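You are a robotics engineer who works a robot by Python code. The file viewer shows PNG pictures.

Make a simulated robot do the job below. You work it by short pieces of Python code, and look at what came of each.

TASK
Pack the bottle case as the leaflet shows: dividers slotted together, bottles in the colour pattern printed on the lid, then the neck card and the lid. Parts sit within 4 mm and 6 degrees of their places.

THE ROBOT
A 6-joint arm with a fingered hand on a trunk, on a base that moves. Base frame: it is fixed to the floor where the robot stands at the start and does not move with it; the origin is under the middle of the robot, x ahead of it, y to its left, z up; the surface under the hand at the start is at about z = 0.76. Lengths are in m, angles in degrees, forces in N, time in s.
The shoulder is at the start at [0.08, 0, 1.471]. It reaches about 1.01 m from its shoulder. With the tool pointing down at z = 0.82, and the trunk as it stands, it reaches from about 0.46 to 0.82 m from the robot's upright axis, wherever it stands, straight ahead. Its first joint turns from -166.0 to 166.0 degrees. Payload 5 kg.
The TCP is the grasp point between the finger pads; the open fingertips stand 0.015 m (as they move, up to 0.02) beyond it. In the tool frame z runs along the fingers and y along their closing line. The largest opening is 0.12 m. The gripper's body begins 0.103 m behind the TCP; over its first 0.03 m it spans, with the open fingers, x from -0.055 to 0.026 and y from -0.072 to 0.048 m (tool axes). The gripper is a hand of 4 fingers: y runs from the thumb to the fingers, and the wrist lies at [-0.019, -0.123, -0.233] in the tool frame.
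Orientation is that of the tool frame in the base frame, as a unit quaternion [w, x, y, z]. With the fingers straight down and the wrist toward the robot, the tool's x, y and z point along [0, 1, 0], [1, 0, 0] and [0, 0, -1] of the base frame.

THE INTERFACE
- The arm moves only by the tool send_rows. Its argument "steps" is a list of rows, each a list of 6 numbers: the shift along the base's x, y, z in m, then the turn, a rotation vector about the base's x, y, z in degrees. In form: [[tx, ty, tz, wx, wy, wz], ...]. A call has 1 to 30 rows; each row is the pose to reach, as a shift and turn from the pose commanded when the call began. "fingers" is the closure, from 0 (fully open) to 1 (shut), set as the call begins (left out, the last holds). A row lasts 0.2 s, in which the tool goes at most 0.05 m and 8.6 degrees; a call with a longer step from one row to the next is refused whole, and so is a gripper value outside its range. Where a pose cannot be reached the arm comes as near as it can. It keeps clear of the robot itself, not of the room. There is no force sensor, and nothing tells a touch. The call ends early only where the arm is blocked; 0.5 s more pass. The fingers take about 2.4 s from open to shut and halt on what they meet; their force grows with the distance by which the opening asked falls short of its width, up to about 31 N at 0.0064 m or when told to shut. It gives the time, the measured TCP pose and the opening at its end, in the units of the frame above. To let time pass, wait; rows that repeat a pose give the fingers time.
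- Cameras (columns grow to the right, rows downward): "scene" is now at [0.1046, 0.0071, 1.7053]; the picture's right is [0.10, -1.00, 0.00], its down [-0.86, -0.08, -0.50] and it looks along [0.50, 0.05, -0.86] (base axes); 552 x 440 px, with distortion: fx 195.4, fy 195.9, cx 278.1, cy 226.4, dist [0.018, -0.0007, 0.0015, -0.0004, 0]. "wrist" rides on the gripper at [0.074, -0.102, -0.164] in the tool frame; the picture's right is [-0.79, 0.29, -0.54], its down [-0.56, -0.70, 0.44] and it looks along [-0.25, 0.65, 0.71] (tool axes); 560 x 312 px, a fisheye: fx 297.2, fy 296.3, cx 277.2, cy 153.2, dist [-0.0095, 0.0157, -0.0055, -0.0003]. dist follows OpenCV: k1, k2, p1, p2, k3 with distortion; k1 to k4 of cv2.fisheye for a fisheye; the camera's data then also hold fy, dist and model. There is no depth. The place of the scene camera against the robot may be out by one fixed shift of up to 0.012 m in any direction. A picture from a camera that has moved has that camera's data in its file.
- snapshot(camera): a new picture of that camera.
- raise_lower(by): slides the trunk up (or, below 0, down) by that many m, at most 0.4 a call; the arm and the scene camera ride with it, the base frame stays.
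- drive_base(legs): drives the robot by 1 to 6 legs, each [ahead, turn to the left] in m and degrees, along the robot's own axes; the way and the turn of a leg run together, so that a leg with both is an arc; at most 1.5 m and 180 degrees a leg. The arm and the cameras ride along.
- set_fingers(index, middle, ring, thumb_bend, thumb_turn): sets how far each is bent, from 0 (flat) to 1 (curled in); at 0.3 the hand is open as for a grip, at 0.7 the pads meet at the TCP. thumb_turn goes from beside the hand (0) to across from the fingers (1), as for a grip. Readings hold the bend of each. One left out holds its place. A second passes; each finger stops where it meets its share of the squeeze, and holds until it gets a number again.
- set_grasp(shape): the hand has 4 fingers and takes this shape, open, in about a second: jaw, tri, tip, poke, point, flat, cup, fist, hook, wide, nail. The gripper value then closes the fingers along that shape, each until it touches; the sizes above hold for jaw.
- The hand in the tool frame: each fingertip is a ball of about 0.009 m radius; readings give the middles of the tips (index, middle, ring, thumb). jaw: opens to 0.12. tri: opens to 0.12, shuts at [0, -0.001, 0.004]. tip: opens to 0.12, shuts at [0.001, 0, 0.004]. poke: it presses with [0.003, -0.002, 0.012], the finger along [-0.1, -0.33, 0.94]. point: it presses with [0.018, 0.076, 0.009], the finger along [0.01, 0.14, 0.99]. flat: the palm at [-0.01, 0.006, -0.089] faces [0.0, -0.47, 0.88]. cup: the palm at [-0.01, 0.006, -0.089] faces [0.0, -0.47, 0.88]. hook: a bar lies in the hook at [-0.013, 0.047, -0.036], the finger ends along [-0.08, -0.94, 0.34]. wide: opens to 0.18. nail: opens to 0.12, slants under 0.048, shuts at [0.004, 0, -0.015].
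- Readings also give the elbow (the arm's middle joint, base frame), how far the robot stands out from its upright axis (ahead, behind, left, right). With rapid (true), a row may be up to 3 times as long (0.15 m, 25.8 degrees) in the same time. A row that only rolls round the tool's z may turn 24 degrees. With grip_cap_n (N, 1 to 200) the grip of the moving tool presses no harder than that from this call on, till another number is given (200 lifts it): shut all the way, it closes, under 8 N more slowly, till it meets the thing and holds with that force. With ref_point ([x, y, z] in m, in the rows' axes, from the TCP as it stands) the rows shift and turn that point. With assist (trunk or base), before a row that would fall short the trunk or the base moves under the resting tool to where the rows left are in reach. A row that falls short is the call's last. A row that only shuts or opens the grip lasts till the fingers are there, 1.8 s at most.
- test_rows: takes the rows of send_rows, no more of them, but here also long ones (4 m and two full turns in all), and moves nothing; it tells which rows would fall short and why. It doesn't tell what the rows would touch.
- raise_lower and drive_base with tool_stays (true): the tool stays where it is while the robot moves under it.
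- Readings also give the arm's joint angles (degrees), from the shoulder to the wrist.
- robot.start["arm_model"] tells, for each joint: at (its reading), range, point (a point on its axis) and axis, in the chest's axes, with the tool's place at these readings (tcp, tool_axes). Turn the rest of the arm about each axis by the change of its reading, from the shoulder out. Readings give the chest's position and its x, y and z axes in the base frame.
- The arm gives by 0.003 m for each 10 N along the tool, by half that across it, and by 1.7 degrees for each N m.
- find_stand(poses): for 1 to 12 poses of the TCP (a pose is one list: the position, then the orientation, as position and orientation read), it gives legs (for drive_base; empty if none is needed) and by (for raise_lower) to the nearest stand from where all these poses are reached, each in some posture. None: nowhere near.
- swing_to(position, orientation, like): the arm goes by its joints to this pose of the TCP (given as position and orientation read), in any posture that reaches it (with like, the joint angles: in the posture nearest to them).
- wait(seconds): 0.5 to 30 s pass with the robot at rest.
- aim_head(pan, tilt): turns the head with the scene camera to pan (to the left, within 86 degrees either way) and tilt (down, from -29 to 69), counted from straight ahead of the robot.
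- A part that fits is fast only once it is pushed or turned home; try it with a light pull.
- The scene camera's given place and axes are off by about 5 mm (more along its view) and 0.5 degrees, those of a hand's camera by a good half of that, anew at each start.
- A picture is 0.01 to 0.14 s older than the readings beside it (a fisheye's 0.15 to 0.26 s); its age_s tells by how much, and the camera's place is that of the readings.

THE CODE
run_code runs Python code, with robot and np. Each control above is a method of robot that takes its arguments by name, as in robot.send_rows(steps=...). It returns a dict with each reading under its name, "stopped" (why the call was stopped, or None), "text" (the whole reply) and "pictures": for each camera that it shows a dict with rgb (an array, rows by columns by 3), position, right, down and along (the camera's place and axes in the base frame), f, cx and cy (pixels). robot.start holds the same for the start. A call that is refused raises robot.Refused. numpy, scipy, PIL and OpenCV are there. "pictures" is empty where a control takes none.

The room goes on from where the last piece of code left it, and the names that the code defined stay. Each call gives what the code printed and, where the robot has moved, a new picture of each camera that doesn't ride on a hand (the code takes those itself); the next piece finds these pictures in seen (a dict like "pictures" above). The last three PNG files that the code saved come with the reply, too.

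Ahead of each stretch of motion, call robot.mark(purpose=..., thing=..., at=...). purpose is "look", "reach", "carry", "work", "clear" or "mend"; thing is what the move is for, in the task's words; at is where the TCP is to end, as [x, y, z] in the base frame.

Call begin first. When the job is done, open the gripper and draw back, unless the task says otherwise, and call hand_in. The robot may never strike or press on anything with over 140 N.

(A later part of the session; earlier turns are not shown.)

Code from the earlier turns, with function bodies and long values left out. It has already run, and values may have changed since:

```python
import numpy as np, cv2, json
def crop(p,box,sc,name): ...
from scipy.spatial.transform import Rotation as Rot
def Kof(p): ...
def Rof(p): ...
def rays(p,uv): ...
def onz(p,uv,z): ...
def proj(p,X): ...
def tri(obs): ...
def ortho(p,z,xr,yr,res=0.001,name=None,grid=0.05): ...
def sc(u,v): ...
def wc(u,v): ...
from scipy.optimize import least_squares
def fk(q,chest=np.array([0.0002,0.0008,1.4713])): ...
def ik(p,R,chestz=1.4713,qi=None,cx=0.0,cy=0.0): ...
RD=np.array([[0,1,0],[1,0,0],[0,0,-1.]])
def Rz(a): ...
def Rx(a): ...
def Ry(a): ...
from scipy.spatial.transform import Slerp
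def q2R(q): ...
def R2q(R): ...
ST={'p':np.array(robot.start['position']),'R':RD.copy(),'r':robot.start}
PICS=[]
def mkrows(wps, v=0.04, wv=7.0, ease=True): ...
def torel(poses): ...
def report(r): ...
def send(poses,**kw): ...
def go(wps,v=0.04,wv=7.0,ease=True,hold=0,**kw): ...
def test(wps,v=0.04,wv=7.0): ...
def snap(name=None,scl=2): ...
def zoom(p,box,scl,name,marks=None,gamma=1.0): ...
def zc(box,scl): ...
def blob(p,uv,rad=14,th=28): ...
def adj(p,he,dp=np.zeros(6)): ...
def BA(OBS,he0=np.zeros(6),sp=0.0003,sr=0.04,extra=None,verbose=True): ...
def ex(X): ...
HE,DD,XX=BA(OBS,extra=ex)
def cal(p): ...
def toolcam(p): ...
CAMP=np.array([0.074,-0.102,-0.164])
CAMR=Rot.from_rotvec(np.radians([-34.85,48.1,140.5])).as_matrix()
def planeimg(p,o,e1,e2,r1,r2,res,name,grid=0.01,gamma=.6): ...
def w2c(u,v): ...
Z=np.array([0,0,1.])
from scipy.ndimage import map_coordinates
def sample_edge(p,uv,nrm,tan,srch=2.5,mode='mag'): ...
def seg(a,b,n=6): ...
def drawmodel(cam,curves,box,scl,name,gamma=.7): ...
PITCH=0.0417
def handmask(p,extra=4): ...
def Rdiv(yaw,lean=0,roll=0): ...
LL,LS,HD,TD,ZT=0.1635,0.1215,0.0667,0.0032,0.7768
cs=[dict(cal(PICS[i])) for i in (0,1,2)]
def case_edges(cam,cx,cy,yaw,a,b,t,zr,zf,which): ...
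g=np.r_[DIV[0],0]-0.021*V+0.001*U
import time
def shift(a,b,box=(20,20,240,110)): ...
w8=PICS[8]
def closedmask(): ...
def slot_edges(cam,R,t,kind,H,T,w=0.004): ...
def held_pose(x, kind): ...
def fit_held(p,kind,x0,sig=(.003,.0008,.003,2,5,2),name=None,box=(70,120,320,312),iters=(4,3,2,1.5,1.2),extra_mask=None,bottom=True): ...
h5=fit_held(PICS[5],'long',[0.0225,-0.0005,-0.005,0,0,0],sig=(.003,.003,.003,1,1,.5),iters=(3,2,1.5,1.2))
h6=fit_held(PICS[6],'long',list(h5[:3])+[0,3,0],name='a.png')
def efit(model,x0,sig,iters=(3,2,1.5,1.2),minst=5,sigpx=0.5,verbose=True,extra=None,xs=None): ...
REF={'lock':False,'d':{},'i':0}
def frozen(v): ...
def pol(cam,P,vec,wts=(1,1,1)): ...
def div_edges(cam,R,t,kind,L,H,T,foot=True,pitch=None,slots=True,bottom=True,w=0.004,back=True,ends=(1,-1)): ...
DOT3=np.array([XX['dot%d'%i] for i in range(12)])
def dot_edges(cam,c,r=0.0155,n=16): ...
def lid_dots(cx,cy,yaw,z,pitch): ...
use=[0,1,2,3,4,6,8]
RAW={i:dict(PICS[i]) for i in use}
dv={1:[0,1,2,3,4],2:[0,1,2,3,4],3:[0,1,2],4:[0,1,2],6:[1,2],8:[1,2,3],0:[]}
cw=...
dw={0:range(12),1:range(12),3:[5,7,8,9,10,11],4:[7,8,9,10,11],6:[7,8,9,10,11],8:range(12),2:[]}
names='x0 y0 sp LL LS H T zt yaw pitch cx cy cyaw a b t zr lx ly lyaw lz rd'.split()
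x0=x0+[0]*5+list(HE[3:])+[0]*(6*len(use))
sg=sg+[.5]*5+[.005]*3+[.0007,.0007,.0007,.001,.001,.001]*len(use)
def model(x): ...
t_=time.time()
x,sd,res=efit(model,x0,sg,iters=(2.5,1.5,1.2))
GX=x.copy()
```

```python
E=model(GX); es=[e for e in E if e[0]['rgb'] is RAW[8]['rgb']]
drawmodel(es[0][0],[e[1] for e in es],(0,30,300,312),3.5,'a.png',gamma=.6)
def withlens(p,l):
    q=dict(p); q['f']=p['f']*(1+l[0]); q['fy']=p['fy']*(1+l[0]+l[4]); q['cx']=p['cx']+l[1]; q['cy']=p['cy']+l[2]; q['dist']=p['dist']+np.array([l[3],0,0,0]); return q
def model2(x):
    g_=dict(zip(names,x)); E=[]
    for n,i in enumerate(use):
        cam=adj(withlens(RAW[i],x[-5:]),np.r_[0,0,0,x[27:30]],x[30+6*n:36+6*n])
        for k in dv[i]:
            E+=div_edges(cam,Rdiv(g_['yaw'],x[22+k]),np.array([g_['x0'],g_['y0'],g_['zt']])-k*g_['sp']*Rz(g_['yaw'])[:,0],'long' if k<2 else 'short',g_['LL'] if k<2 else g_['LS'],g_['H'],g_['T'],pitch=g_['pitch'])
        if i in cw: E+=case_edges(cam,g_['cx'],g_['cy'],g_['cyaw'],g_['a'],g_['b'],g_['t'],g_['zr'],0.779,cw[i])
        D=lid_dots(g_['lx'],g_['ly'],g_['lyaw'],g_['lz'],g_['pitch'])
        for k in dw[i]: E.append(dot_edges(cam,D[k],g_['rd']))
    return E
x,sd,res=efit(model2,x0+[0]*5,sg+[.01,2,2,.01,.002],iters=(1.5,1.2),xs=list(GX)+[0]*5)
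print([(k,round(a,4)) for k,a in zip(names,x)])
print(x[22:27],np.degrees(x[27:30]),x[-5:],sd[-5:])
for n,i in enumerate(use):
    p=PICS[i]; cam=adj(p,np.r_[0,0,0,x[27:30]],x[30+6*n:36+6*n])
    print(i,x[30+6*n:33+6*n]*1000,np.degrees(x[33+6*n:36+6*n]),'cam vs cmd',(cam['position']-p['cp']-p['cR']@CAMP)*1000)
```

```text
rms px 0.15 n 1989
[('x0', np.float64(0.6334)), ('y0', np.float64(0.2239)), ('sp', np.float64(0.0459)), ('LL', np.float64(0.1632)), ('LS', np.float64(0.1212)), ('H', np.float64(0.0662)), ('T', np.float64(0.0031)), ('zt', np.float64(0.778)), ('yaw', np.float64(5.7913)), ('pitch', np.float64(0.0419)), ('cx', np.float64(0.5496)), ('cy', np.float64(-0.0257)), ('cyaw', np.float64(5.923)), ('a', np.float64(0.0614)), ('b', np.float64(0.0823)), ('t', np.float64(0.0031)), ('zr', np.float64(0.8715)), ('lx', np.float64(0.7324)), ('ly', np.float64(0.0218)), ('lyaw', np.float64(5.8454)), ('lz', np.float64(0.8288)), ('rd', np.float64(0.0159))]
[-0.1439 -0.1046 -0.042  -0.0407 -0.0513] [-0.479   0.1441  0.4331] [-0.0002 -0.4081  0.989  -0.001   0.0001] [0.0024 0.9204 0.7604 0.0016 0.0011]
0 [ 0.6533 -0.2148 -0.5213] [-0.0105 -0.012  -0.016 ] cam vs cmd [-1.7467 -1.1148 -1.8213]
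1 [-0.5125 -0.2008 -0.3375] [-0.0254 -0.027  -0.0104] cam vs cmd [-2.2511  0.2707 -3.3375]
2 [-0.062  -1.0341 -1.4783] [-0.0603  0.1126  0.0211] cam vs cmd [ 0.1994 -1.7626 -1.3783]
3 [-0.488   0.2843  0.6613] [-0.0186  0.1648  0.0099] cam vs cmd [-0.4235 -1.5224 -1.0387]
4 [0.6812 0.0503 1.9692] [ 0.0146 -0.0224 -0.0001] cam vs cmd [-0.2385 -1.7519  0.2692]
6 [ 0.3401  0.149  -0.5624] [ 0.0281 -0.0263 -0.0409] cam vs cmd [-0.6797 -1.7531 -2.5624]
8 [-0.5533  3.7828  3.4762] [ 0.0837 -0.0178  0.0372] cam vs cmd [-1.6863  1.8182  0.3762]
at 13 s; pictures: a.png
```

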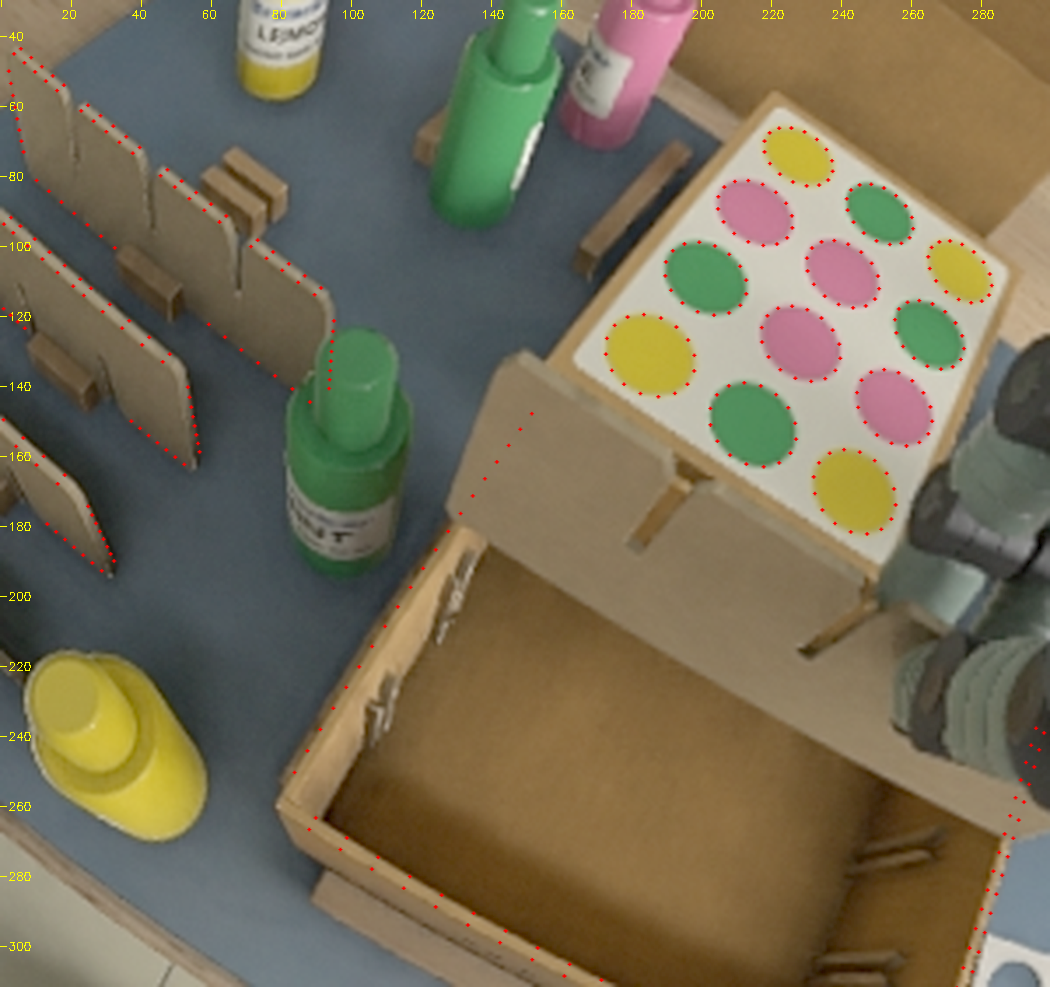

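```python
G=dict(zip(names,GX)); HE=np.r_[0,0,0,GX[27:30]]
LL,LS,HD,TD,ZT,PITCH=G['LL'],G['LS'],G['H'],G['T'],G['zt'],G['pitch']
YAW=5.82; U=Rz(YAW)[:,0]; V=Rz(YAW)[:,1]; RM=Rz(YAW)@RD
DIV=np.array([np.array([G['x0'],G['y0'],0])-k*G['sp']*U for k in range(5)])
Cc=np.array([G['cx'],G['cy'],0]); ZR=G['zr']; CA,CB,CT=G['a'],G['b'],G['t']
GC={i:adj(RAW[i],HE,GX[30+6*n:36+6*n]) for n,i in enumerate(use)}
CAMRc=CAMR@Rot.from_rotvec(HE[3:]).as_matrix()
def toolpose(cam):
    R=Rof(cam)@CAMRc.T; return cam['position']-R@CAMP,R
tp,tR=toolpose(GC[4]); print('A top centre in tool frame',tR.T@(DIV[0]+Z*(ZT+HD)-tp)*1000, tp, np.degrees(Rot.from_matrix(tR@RM.T).as_rotvec()))
def fit_held(p,kind,x0,sig=(.003,.0008,.001,2,5,2),name=None,box=(70,120,320,312),iters=(2.5,2,1.5,1.2),extra_mask=None,bottom=True,back=True,xs=None):
    cam=toolcam(p); cam['mask']=closedmask()
    if extra_mask is not None: cam['mask']=cam['mask']|extra_mask
    def model(x):
        R,t=held_pose(x,kind)
        return div_edges(cam,R,t,kind,LL if kind=='long' else LS,HD,TD,foot=False,bottom=bottom,back=back)
    x,sd,res=efit(model,x0,sig,iters=iters,xs=xs)
    print('held: top centre mm',x[:3]*1000,'yaw lean roll',x[3:],'sd',sd[:3]*1000,sd[3:])
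    if name: drawmodel(cam,[e[1] for e in model(x)],box,4.5,name,gamma=.6)
    return x
h0=list(tR.T@(DIV[0]+Z*(ZT+HD)-tp))
h5=fit_held(PICS[5],'long',h0+[0,0,0],sig=(.002,.002,.002,1,1,.5))
h6=fit_held(PICS[6],'long',list(h5[:3])+[0,4,0],name='a.png')
h8=fit_held(PICS[8],'long',h6,name='b.png',back=False)
```

```text
A top centre in tool frame [21.6868 -1.8766 -4.5953] [0.6374 0.2023 0.8392] [ 0.0552 -0.0886 -0.2004]
rms px 0.25 n 51
held: top centre mm [21.304  -3.9766 -6.056 ] yaw lean roll [ 0.0188 -1.7781  0.0113] sd [0.1664 0.6336 1.0161] [0.2095 0.2329 0.3293]
rms px 0.11 n 51
held: top centre mm [21.492  -3.719  -6.4945] yaw lean roll [0.0044 2.9137 0.5587] sd [0.15   0.3381 0.5472] [0.1526 0.1914 0.2663]
rms px 0.20 n 43
held: top centre mm [20.9061 -4.1569 -6.9487] yaw lean roll [ 0.8945  3.0485 -0.6071] sd [0.1763 0.354  0.5826] [0.1619 0.1977 0.2936]
at 13 s; pictures: a.png, b.png
```

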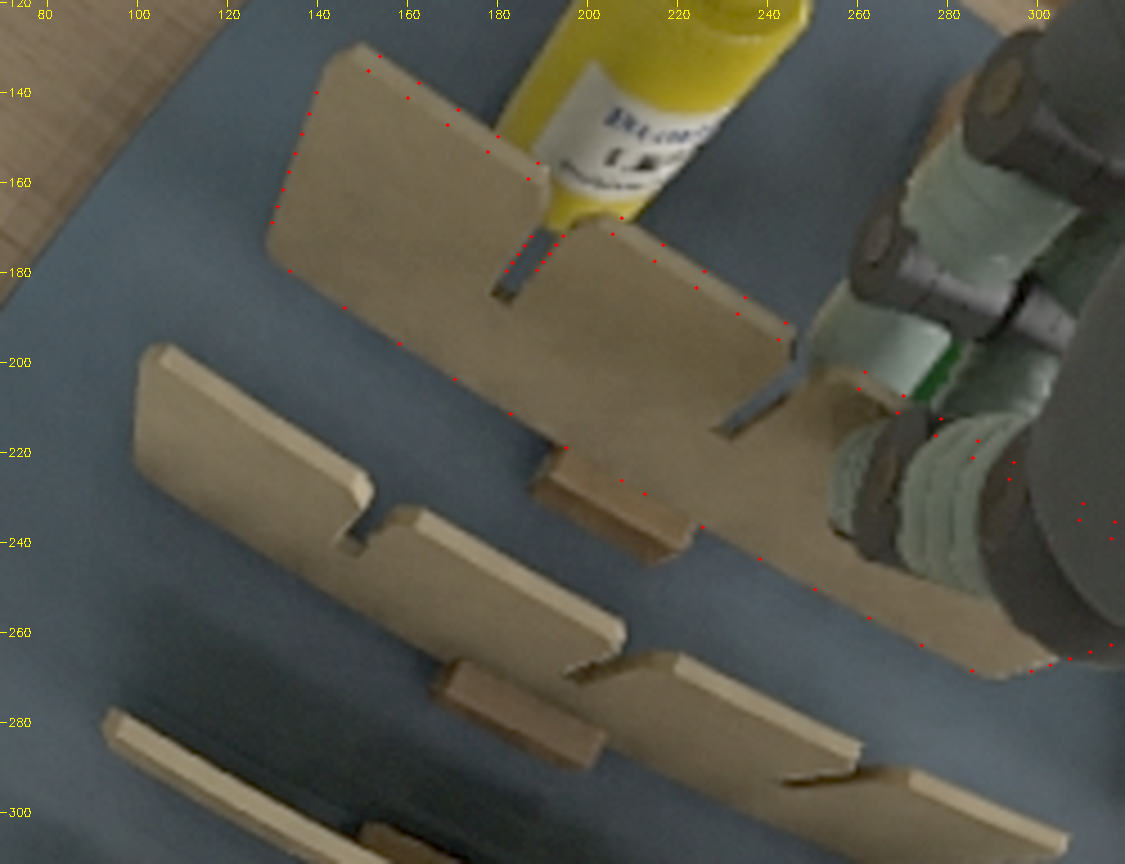

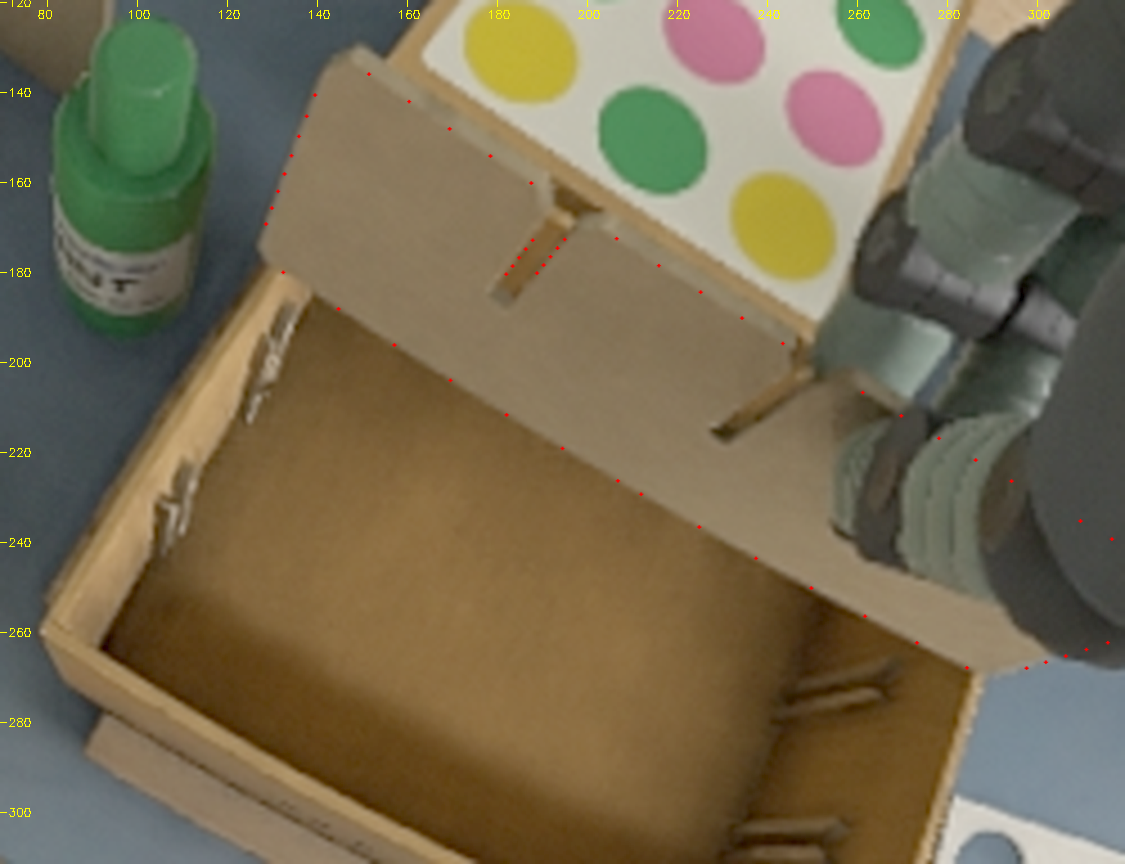

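```python
def mkrows(wps,v=0.04,wv=7.0,ease=True):
    P=[ST['p']]+[np.array(a,float) for a,b in wps]; Rs=[ST['R']]
    for a,b in wps: Rs.append(Rs[-1] if b is None else b)
    L=[0]
    for i in range(1,len(P)):
        L.append(L[-1]+max(np.linalg.norm(P[i]-P[i-1])/v,np.degrees(Rot.from_matrix(Rs[i]@Rs[i-1].T).magnitude())/wv,1e-6))
    sl=Slerp(L,Rot.from_matrix(np.array(Rs))); P=np.array(P)
    if ease and L[-1]>0.25:
        tail=[.55,.2,.04] if L[-1]>1.3 else [.25,.04]
        n=max(1,int(np.ceil(L[-1]-sum(tail)+.4))); wgt=np.ones(n); 
        if n>1: wgt[0]=.6
        wgt=np.r_[wgt,tail]; ss=np.cumsum(wgt)/wgt.sum()*L[-1]
    else:
        n=max(1,int(np.ceil(L[-1]-1e-6))); ss=np.arange(1,n+1)/n*L[-1]
    ss=np.minimum(ss,L[-1])
    return [(np.array([np.interp(t,L,P[:,k]) for k in range(3)]),sl(t).as_matrix()) for t in ss]
LD=lid_dots(G['lx'],G['ly'],G['lyaw'],G['lz'],PITCH); CY=G['cyaw']
def locate(p,mask,which,dots=range(12),divs=(),name=None,box=(70,30,320,312),sigc=(.0007,.0007,.3),iters=(4,2.5,1.5,1.2)):
    raw=dict(p); raw['mask']=mask
    def model(x):
        cam=adj(raw,HE,x[:6]); E=case_edges(cam,x[6],x[7],x[8],CA,CB,CT,ZR,0.779,which) if which else []
        E+=[dot_edges(cam,LD[k],G['rd']) for k in dots]
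        for k in divs: E+=div_edges(cam,Rdiv(YAW),DIV[k]+Z*ZT,'long' if k<2 else 'short',LL if k<2 else LS,HD,TD)
        return E
    x,sd,res=efit(model,[0]*6+[Cc[0],Cc[1],CY],[.0015]*3+[.002]*3+list(sigc),iters=iters)
    cam=adj(raw,HE,x[:6]); tp,tR=toolpose(cam)
    print('cam corr',x[:3]*1000,np.degrees(x[3:6]),'case',x[6:],'d',(x[6:8]-Cc[:2])*1000,'tool-cmd',(tp-p['cp'])*1000,np.degrees(Rot.from_matrix(tR@p['cR'].T).as_rotvec()))
    if name: drawmodel(cam,[e[1] for e in model(x)],box,3.5,name,gamma=.6)
    return cam,tp,tR,x[6:]
def tool_for(h,kind,Rw,bottom):
    Rh,th=held_pose(h,kind); R=Rw@Rh.T; return bottom-R@th,R
def heldmask(p,h,kind):
    Rh,th=held_pose(h,kind); L=LL if kind=='long' else LS
    P=np.vstack([np.vstack([seg((-L/2,b,0),(L/2,b,0),9),seg((L/2,b,HD),(-L/2,b,HD),9)]) for b in(-TD/2,TD/2)])@Rh.T+th
    m=np.zeros((312,560),np.uint8); uv=np.round(proj(toolcam(p),P)).astype(np.int32)
    cv2.fillPoly(m,[uv[:18]],1);cv2.fillPoly(m,[uv[18:]],1); return cv2.dilate(m,np.ones((7,7),np.uint8))|closedmask()
def relcase(tp,tR,h,kind,cs_):
    Rh,th=held_pose(h,kind); Rw=tR@Rh; b=tp+tR@th; Rc=Rz(cs_[2]); o=np.array([cs_[0],cs_[1],0]); L=LL if kind=='long' else LS
    for nm,q in (('bottom +a',(L/2,0,0)),('bottom -a',(-L/2,0,0)),('top mid',(0,0,HD))): print(nm,Rc.T@(b+Rw@np.array(q)-o)*1000)
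    return Rw,b
BIAS=np.array([-0.0009,-0.0007,-0.0012])
tp_,tR_=tool_for(h8,'long',Rdiv(CY),Cc+U*PITCH/2+Z*(ZR+0.004))
print(tp_)
r=go([(tp_-BIAS,tR_)],v=0.012)
p=snap()
h=fit_held(p,'long',h8,back=False)
cam,tp,tR,cs_=locate(p,heldmask(p,h,'long'),['near_in','near_out','right_in','right_out','left_out'],divs=(1,2),name='a.png')
relcase(tp,tR,h,'long',cs_);
```

```text
[ 0.5766 -0.0442  0.935 ]
t 13.8 p [ 0.576  -0.0433  0.9365] err mm [-1.5  0.2  0.3] deg [0.07 0.08 0.01] open 0.0006 stopped None
pic 9
rms px 0.21 n 43
held: top centre mm [20.8132 -4.3076 -7.2   ] yaw lean roll [ 0.981   3.0395 -0.795 ] sd [0.176  0.3395 0.5591] [0.1659 0.1939 0.3038]
rms px 0.16 n 311
cam corr [-0.6313  0.7664  1.4545] [0.03   0.4191 0.1667] case [ 0.5494 -0.0256  5.9002] d [-0.0196  0.1356] tool-cmd [-2.8385  0.211  -0.5666] [0.0405 0.4391 0.09  ]
bottom +a [ 18.2714  82.7575 876.6087]
bottom -a [ 18.6537 -80.4574 875.8295]
top mid [ 18.9492   0.8349 942.4711]
at 14 s; pictures: scene, a.png
```

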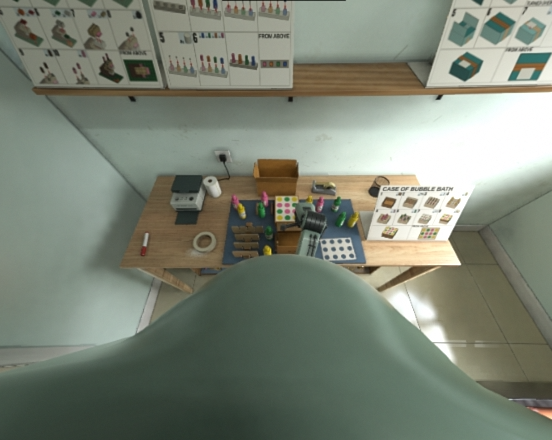

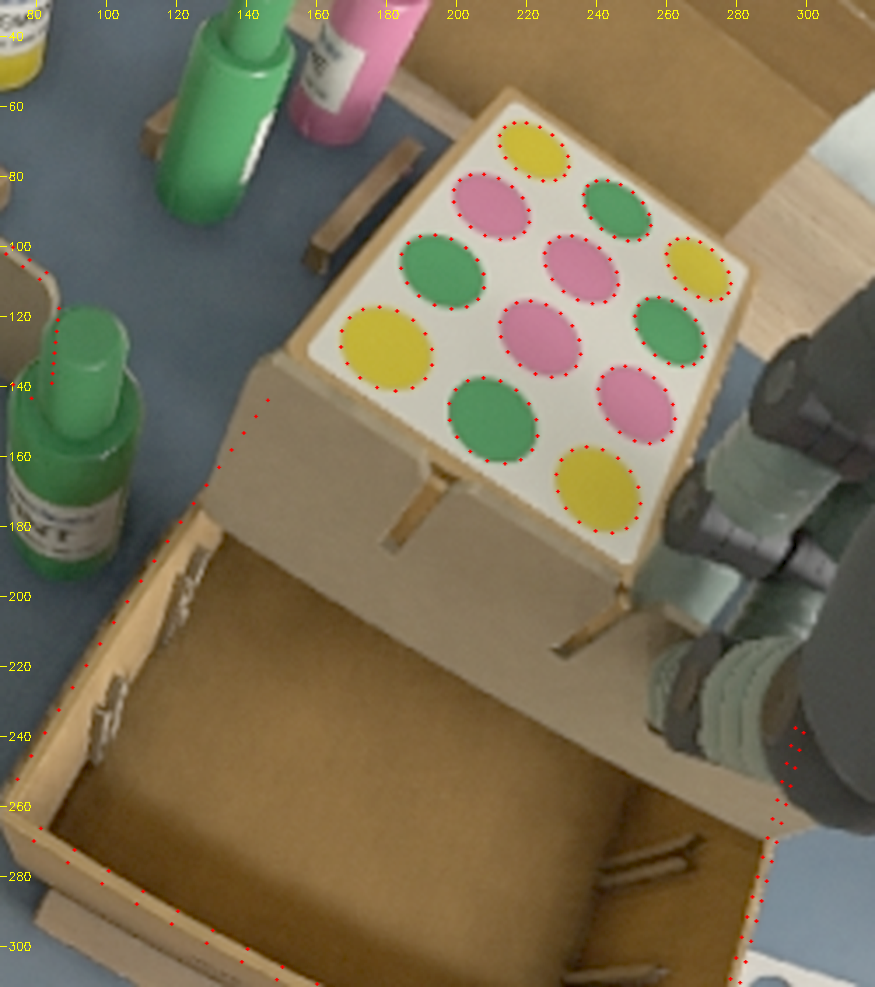

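```python
def settle():
    r=robot.wait(seconds=0.5); ST['r']=r; return r
report(settle())
p=snap()
h=fit_held(p,'long',h8,back=False)
cam,tp,tR,cs_=locate(p,heldmask(p,h,'long'),['near_in','near_out','right_in','right_out','left_out'],divs=(1,2),name='a.png')
relcase(tp,tR,h,'long',cs_);
```

```text
t 14.3 p [ 0.5761 -0.0434  0.9363] err mm [-1.4  0.1  0.1] deg [ 0.07 -0.08  0.01] open 0.0006 stopped None
pic 10
rms px 0.20 n 43
held: top centre mm [20.9148 -4.2742 -7.2169] yaw lean roll [ 0.9     3.0843 -0.5766] sd [0.1697 0.3416 0.564 ] [0.163  0.1957 0.2927]
rms px 0.18 n 311
cam corr [-0.954   0.6874  0.2138] [0.0376 0.0643 0.0584] case [ 0.5494 -0.0257  5.8875] d [-0.0083  0.0235] tool-cmd [-2.1511 -0.1045 -1.3412] [ 0.0351  0.0638 -0.0192]
bottom +a [ 19.5954  82.3039 875.4319]
bottom -a [ 19.4439 -80.9133 875.3991]
top mid [ 19.6308   0.6819 941.6699]
at 14 s; pictures: scene, a.png
```

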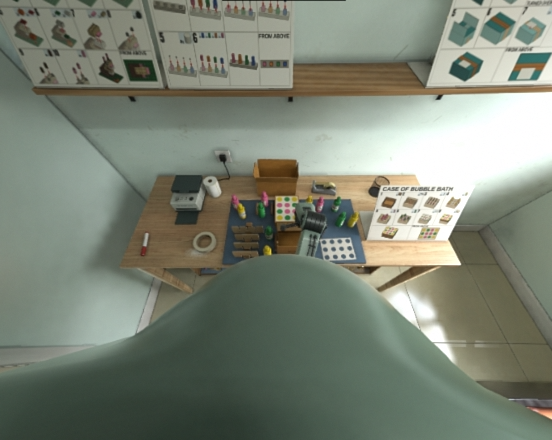

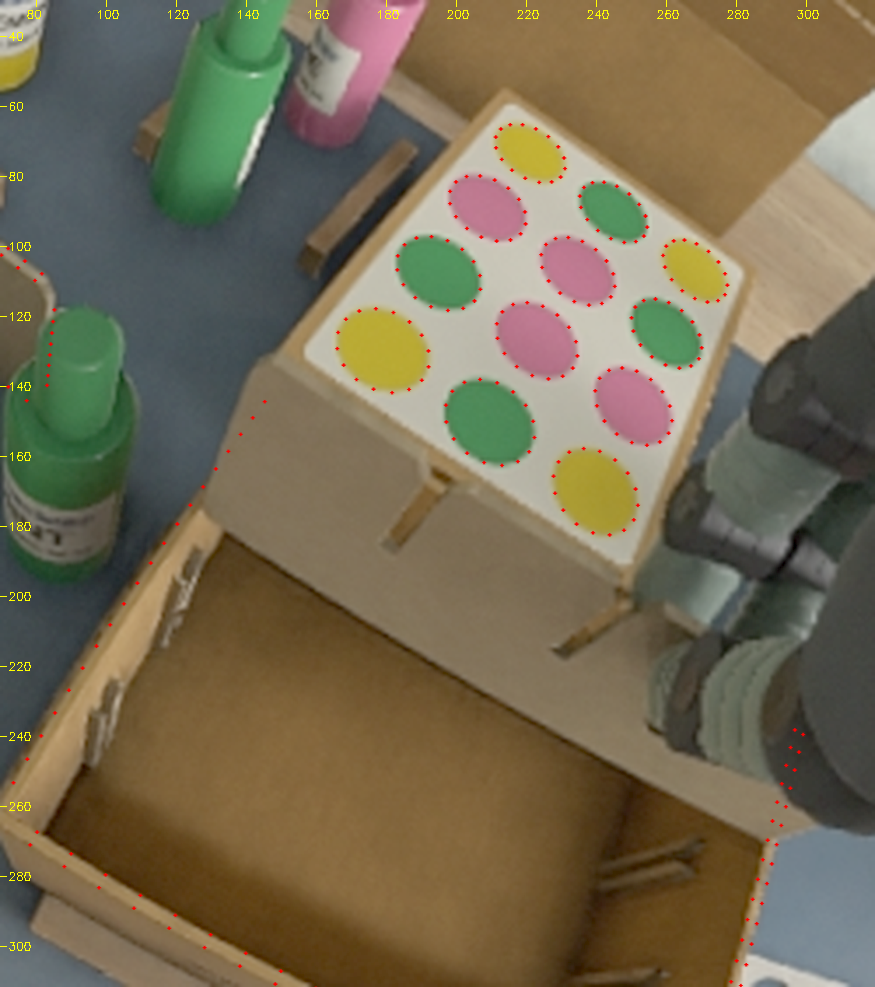

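```python
tc=toolcam(p)
def onplane(cam,uv,n,d):
    r_=rays(cam,uv); o=cam['position']; t=(d-o@np.array(n))/(r_@np.array(n)); return o+r_*t[:,None]
zoom(p,(230,110,340,280),6,'a.png',gamma=.5,marks=None)
for xx in (0.019,0.021,0.023):
    print(xx,onplane(tc,[(266,174),(291.5,140.5)],(1,0,0),xx)*1000)
for xx in (0.008,0.011,0.014):
    print(xx,onplane(tc,[(265,227),(292,230)],(1,0,0),xx)*1000)
```

```text
0.019 [[ 19.      19.4947  -6.3175]
 [ 19.      38.0794 -28.9698]]
0.021 [[ 21.      15.0767 -12.0514]
 [ 21.      32.9856 -33.88  ]]
0.023 [[ 23.      10.6587 -17.7853]
 [ 23.      27.8918 -38.7902]]
0.008 [[  8.     -19.1929 -10.6634]
 [  8.     -31.2764 -44.8438]]
0.011 [[ 11.     -22.9568 -17.6333]
 [ 11.     -34.4911 -50.2599]]
0.014 [[ 14.     -26.7208 -24.6031]
 [ 14.     -37.7058 -55.6761]]
at 14 s; pictures: a.png
```

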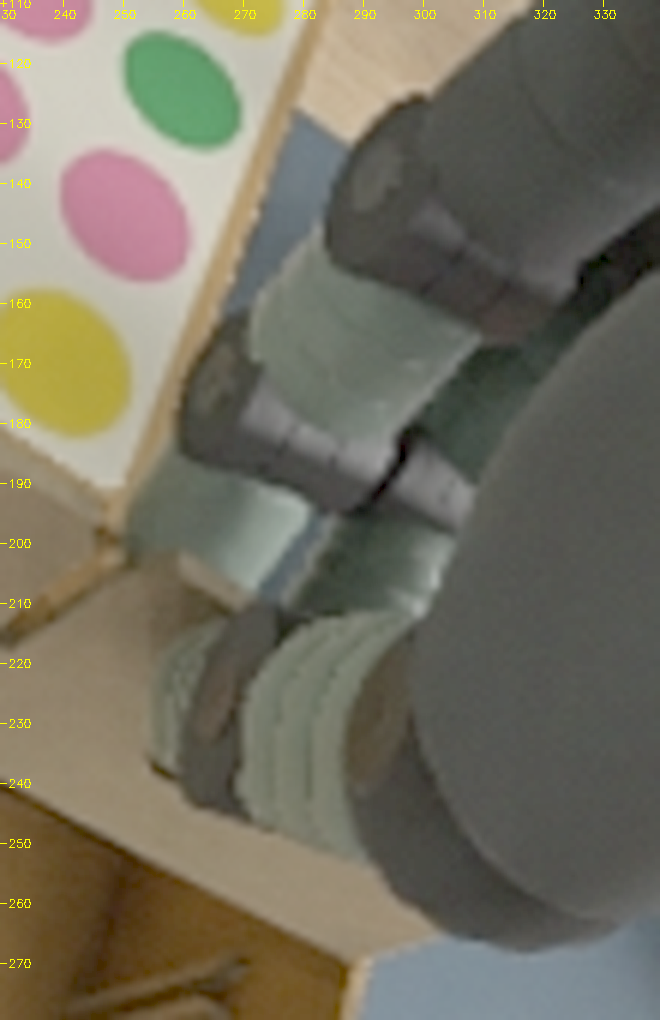

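```python
base=ST['p']+0.0014*U-0.0007*V   # bottom at z=0.8754
robot.mark(purpose='carry',thing='long divider',at=list(base-Z*0.081))
r=go([(base-Z*0.003,None),(base-Z*0.045,None)],v=0.008,ease=False)
r=go([(base-Z*0.081,None)],v=0.012)
settle();p=snap('a.png')
h=fit_held(p,'long',h8,back=False,bottom=False,name='b.png')
```

```text
t 16.0 p [ 0.5774 -0.0453  0.8914] err mm [-1.5 -1.3  0.2] deg [0.06 0.08 0.09] open 0.0006 stopped None
t 17.5 p [ 0.5774 -0.0457  0.8546] err mm [-1.5 -1.7 -0.6] deg [ 0.07 -0.08  0.01] open 0.0006 stopped None
pic 11
rms px 0.47 n 28
held: top centre mm [20.906  -4.0422 -6.6527] yaw lean roll [ 2.013  10.0306 -1.91  ] sd [0.3503 0.5059 0.8418] [0.6717 3.396  0.9992]
at 18 s; pictures: scene, a.png, b.png
```

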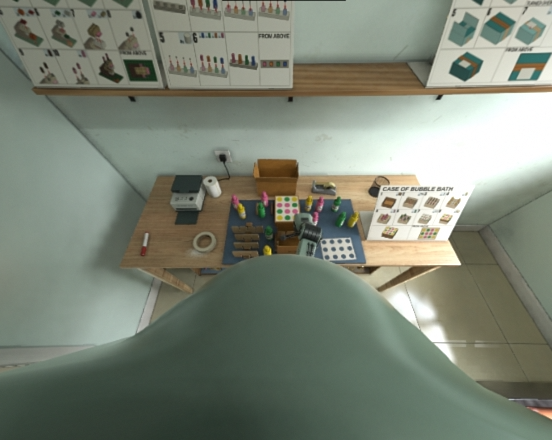

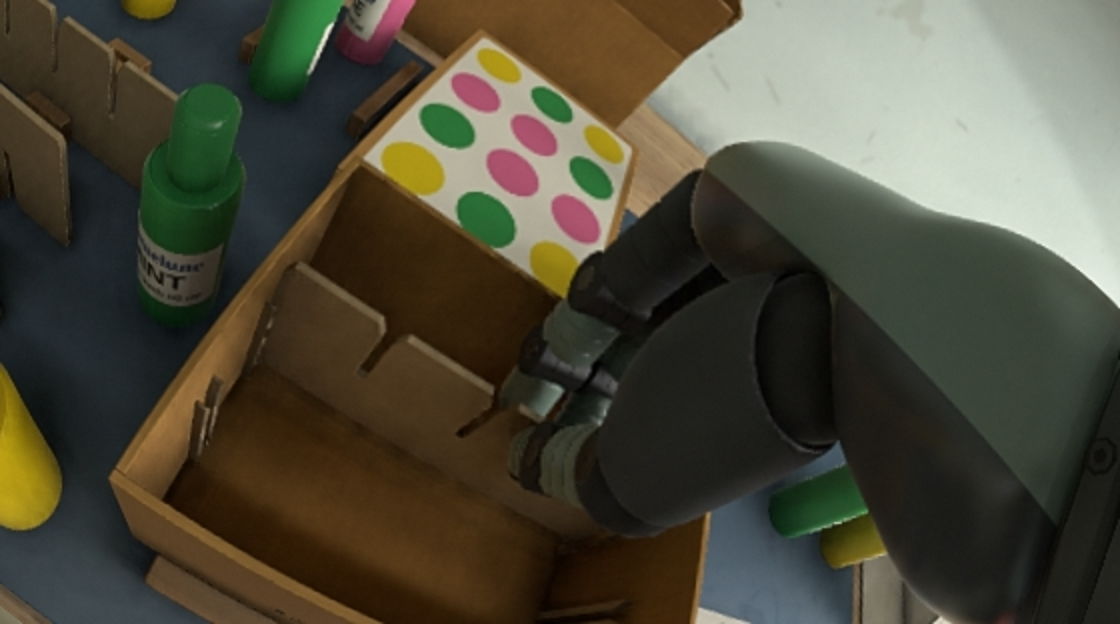

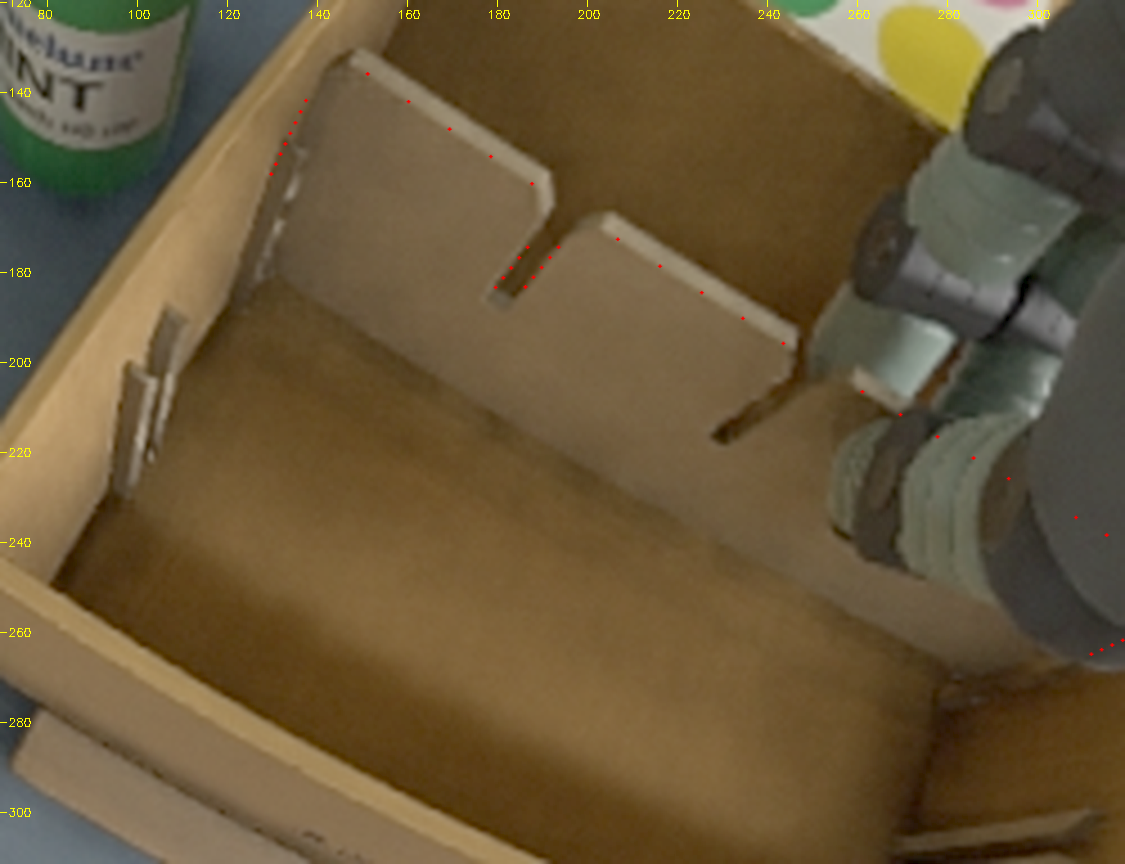

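```python
robot.mark(purpose='clear',thing='long divider',at=list(ST['p']+Z*0.065))
r=go([(ST['p'],None)],fingers=0.945)
print(r['fingertips'])
r=go([(ST['p']+Z*0.065-0.003*U,RM)],v=0.03)
settle();p=snap('a.png')
```

```text
t 19.3 p [ 0.5771 -0.0456  0.8545] err mm [-1.8 -1.6 -0.7] deg [ 0.07 -0.08  0.01] open 0.0037 stopped None
[[0.0122, 0.0091, 0.0054], [-0.012, 0.0112, 0.0048], [-0.0324, -0.0055, -0.0779], [-0.0002, -0.0121, 0.0037]]
t 20.6 p [ 0.5738 -0.0455  0.9192] err mm [-2.1 -1.2 -1. ] deg [ 0.09 -0.08 -0.14] open 0.007 stopped None
pic 12
at 21 s; pictures: scene, a.png
```

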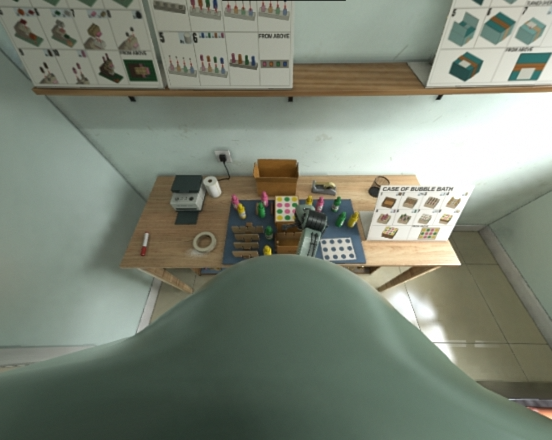

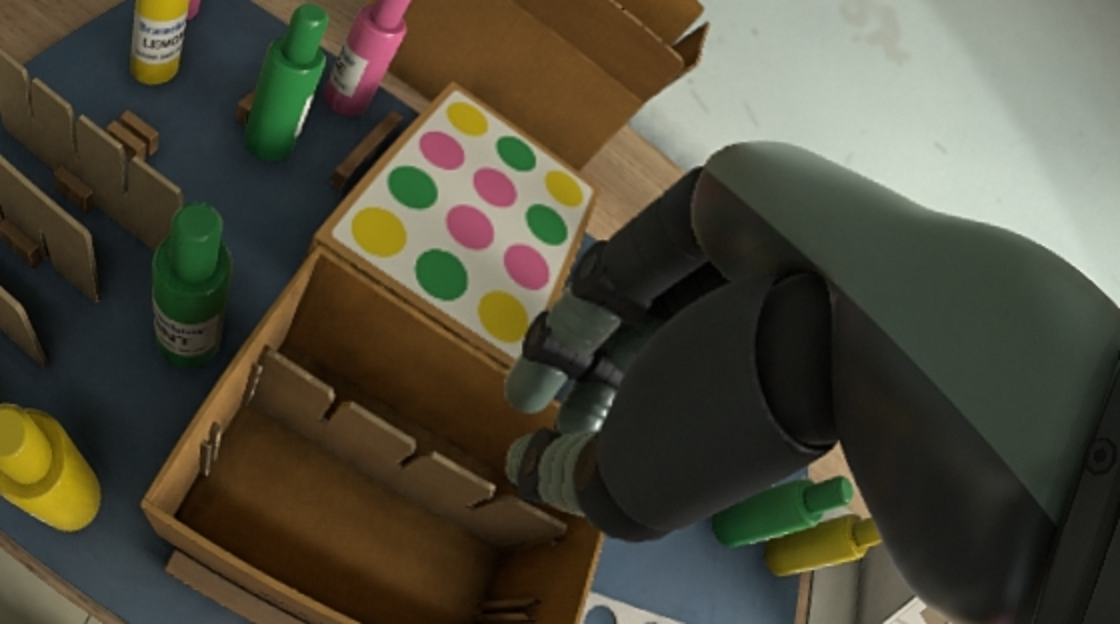

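```python
cam,tp,tR,cs_=locate(p,closedmask(),['near_in','near_out','right_in','right_out','left_out','far_in','far_out'],divs=(1,2))
ZF=ZT+0.003
def check_div(cam,cs_,items,name=None,box=(70,120,320,312)):
    # items: (kind, offset); fits the offset across, along, and the height of each
    Rc=Rz(cs_[2]);o=np.array([cs_[0],cs_[1],0])
    def model(x):
        E=[]
        for n,(kind,off) in enumerate(items):
            d=x[4*n:4*n+4]
            if kind=='long': R=Rdiv(cs_[2],0,d[3]); t=o+Rc@np.array([off+d[0],d[1],ZF+d[2]])
            else: R=Rdiv(cs_[2]+90,0,d[3]); t=o+Rc@np.array([d[1],off+d[0],ZF+d[2]])
            E+=div_edges(cam,R,t,kind,LL if kind=='long' else LS,HD,TD,foot=False,bottom=False,ends=(),slots=False)
        return E
    x,sd,res=efit(model,[0,0,0,0]*len(items),[.0004,.0004,.004,1]*len(items),iters=(2.5,1.5,1.2))
    print((x.reshape(-1,4)*[1000,1000,1000,1]).round(2))
    if name: drawmodel(cam,[e[1] for e in model(x)],box,4.5,name,gamma=.6)
check_div(cam,cs_,[('long',PITCH/2)],'a.png')
planeimg(cam,Cc+U*(PITCH/2-TD/2)+Z*ZF,-V,-Z,(-.095,.095),(-.09,.01),.00017,'b.png');
```

```text
rms px 0.18 n 348
cam corr [ 0.0279  2.0051 -0.6066] [0.0238 0.0446 0.0441] case [ 0.5502 -0.0259  5.8479] d [ 0.7277 -0.1318] tool-cmd [-2.4626 -0.716  -1.5728] [ 0.1878  0.0132 -0.2611]
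rms px 0.12 n 40
[[ 0.02 -0.    1.51 -0.41]]
at 21 s; pictures: a.png, b.png
```

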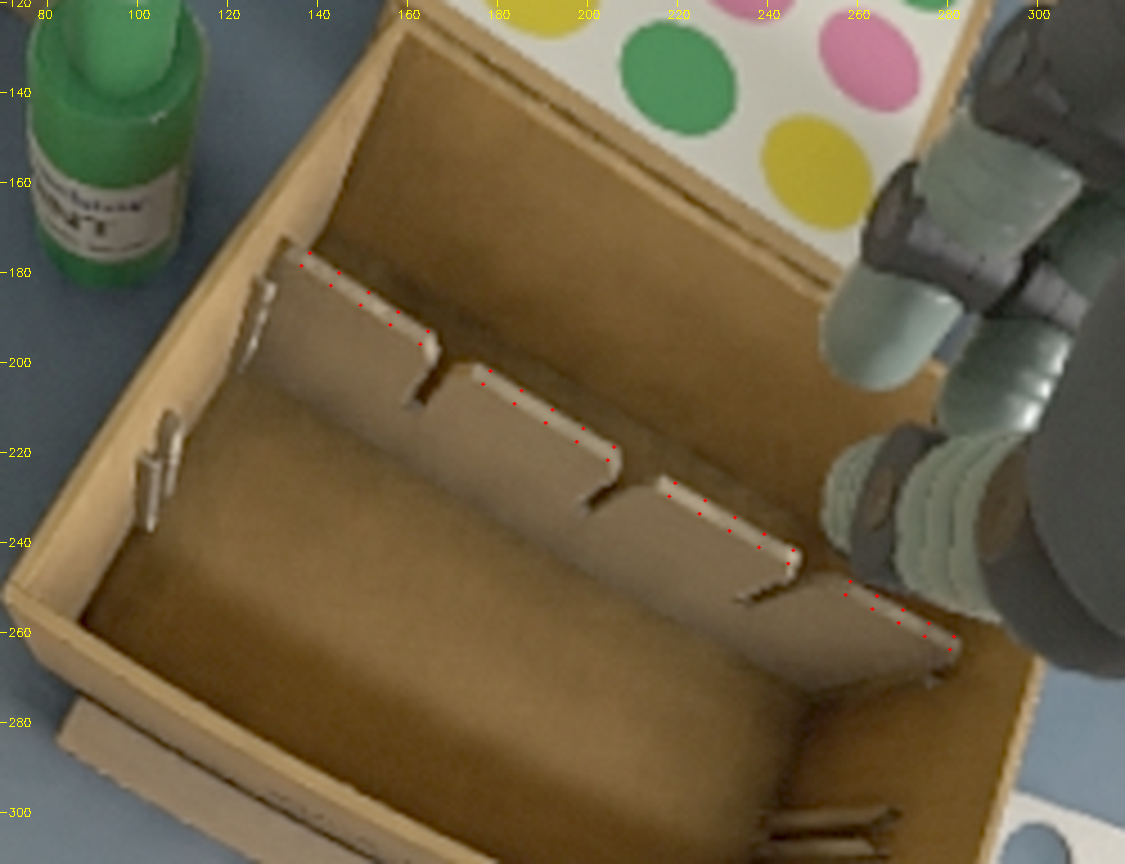

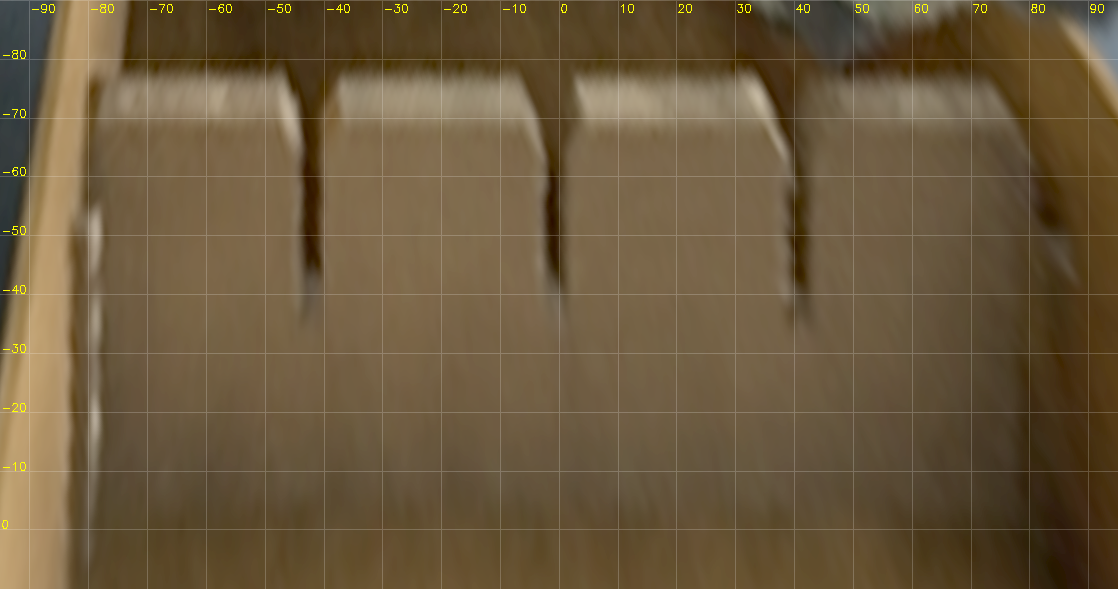

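```python
Cc[:2]=cs_[:2]
g=g-G['sp']*U+0.0016*U
robot.mark(purpose='reach',thing='second long divider',at=list(g+Z*0.8395))
r=go([(g+Z*0.922-0.03*V,RM),(g+Z*0.90,RM),(g+Z*0.8395,RM)],v=0.035,fingers=0.8)
p=snap('a.png')
cam=toolcam(p)
hh=fit_held(p,'long',[0.0215,-0.0035,-0.005,0,0,0],sig=(.003,.003,.002,1,.5,.5),extra_mask=handmask(p),iters=(3,2,1.5,1.2))
```

```text
t 23.7 p [0.5917 0.199  0.8386] err mm [-1.7 -0.6 -0.9] deg [ 0.16  0.01 -0.14] open 0.024 stopped None
pic 13
rms px 0.34 n 40
held: top centre mm [22.2729  4.0057 10.1963] yaw lean roll [-0.4116  2.5912  0.8936] sd [0.2821 1.0829 1.7881] [0.3636 0.3272 0.5367]
at 24 s; pictures: scene, a.png
```

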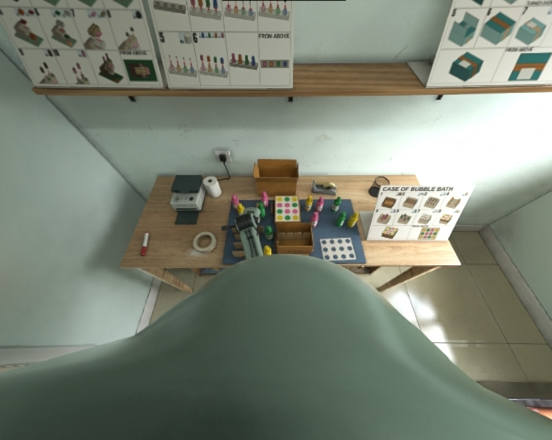

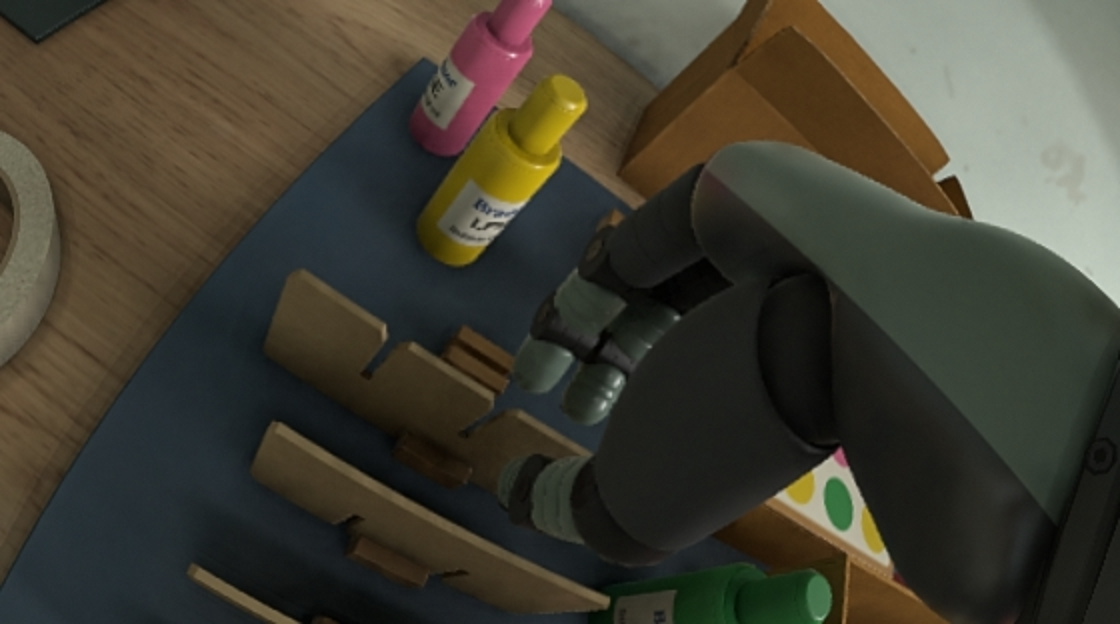

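```python
r=go([(ST['p'],None)],fingers=1.0,grip_cap_n=10); print(r['fingertips'])
p=snap('b.png')
BIAS=np.array([-0.0022,-0.0007,-0.0013])
tp_,tR_=tool_for(h8,'long',Rdiv(CY),Cc-U*PITCH/2+Z*(ZR+0.008))
robot.mark(purpose='carry',thing='second long divider',at=list(tp_-Z*0.085))
r=send(mkrows([(g+Z*0.857,RM)],v=0.01,ease=False))
r=go([(g+Z*0.945,RM),(g+Z*0.968-0.025*V-0.008*U,RM),(tp_*[1,1,0]+Z*0.968+0.03*V,tR_),(tp_-BIAS,tR_)],v=0.035)
settle();p=snap()
h=fit_held(p,'long',h8,back=False,iters=(4,3,2,1.5,1.2),name='c.png')
cam,tp,tR,cs_=locate(p,heldmask(p,h,'long'),['near_in','near_out','right_in','right_out','left_out','far_in','far_out'],divs=(2,),name='a.png')
relcase(tp,tR,h,'long',cs_);
```

```text
t 25.2 p [0.5919 0.1991 0.8388] err mm [-1.5 -0.5 -0.7] deg [ 0.09 -0.08 -0.14] open 0.0006 stopped None
[[0.0108, 0.0069, 0.0048], [-0.0111, 0.0065, 0.0045], [-0.033, -0.0075, -0.0679], [0.0006, -0.0102, 0.0029]]
pic 14
t 26.0 p [0.5922 0.1997 0.8571] err mm [-1.2  0.1  0.1] deg [ 0.09 -0.24 -0.14] open 0.0 stopped None
t 29.3 p [ 0.5365 -0.0491  0.9403] err mm [-1.4 -1.3 -0. ] deg [-0.1   0.07  0.16] open 0.0 stopped None
pic 15
rms px 0.32 n 41
held: top centre mm [19.9857 -4.3612 -4.6078] yaw lean roll [ 2.3094  3.1916 -0.1299] sd [0.1883 0.4118 0.7236] [0.1856 0.2072 0.3694]
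rms px 0.19 n 314
cam corr [-1.4707  1.4751  0.0472] [ 0.0648 -0.0127 -0.0044] case [ 0.5501 -0.0261  5.9062] d [-0.0227 -0.1687] tool-cmd [-2.1866  0.1459 -1.3643] [-0.1321  0.0879  0.1022]
bottom +a [-23.2449  80.983  876.0005]
bottom -a [-19.1547 -82.1743 877.6821]
top mid [-20.9095   0.0945 943.0915]
at 30 s; pictures: scene, b.png, c.png, a.png
```

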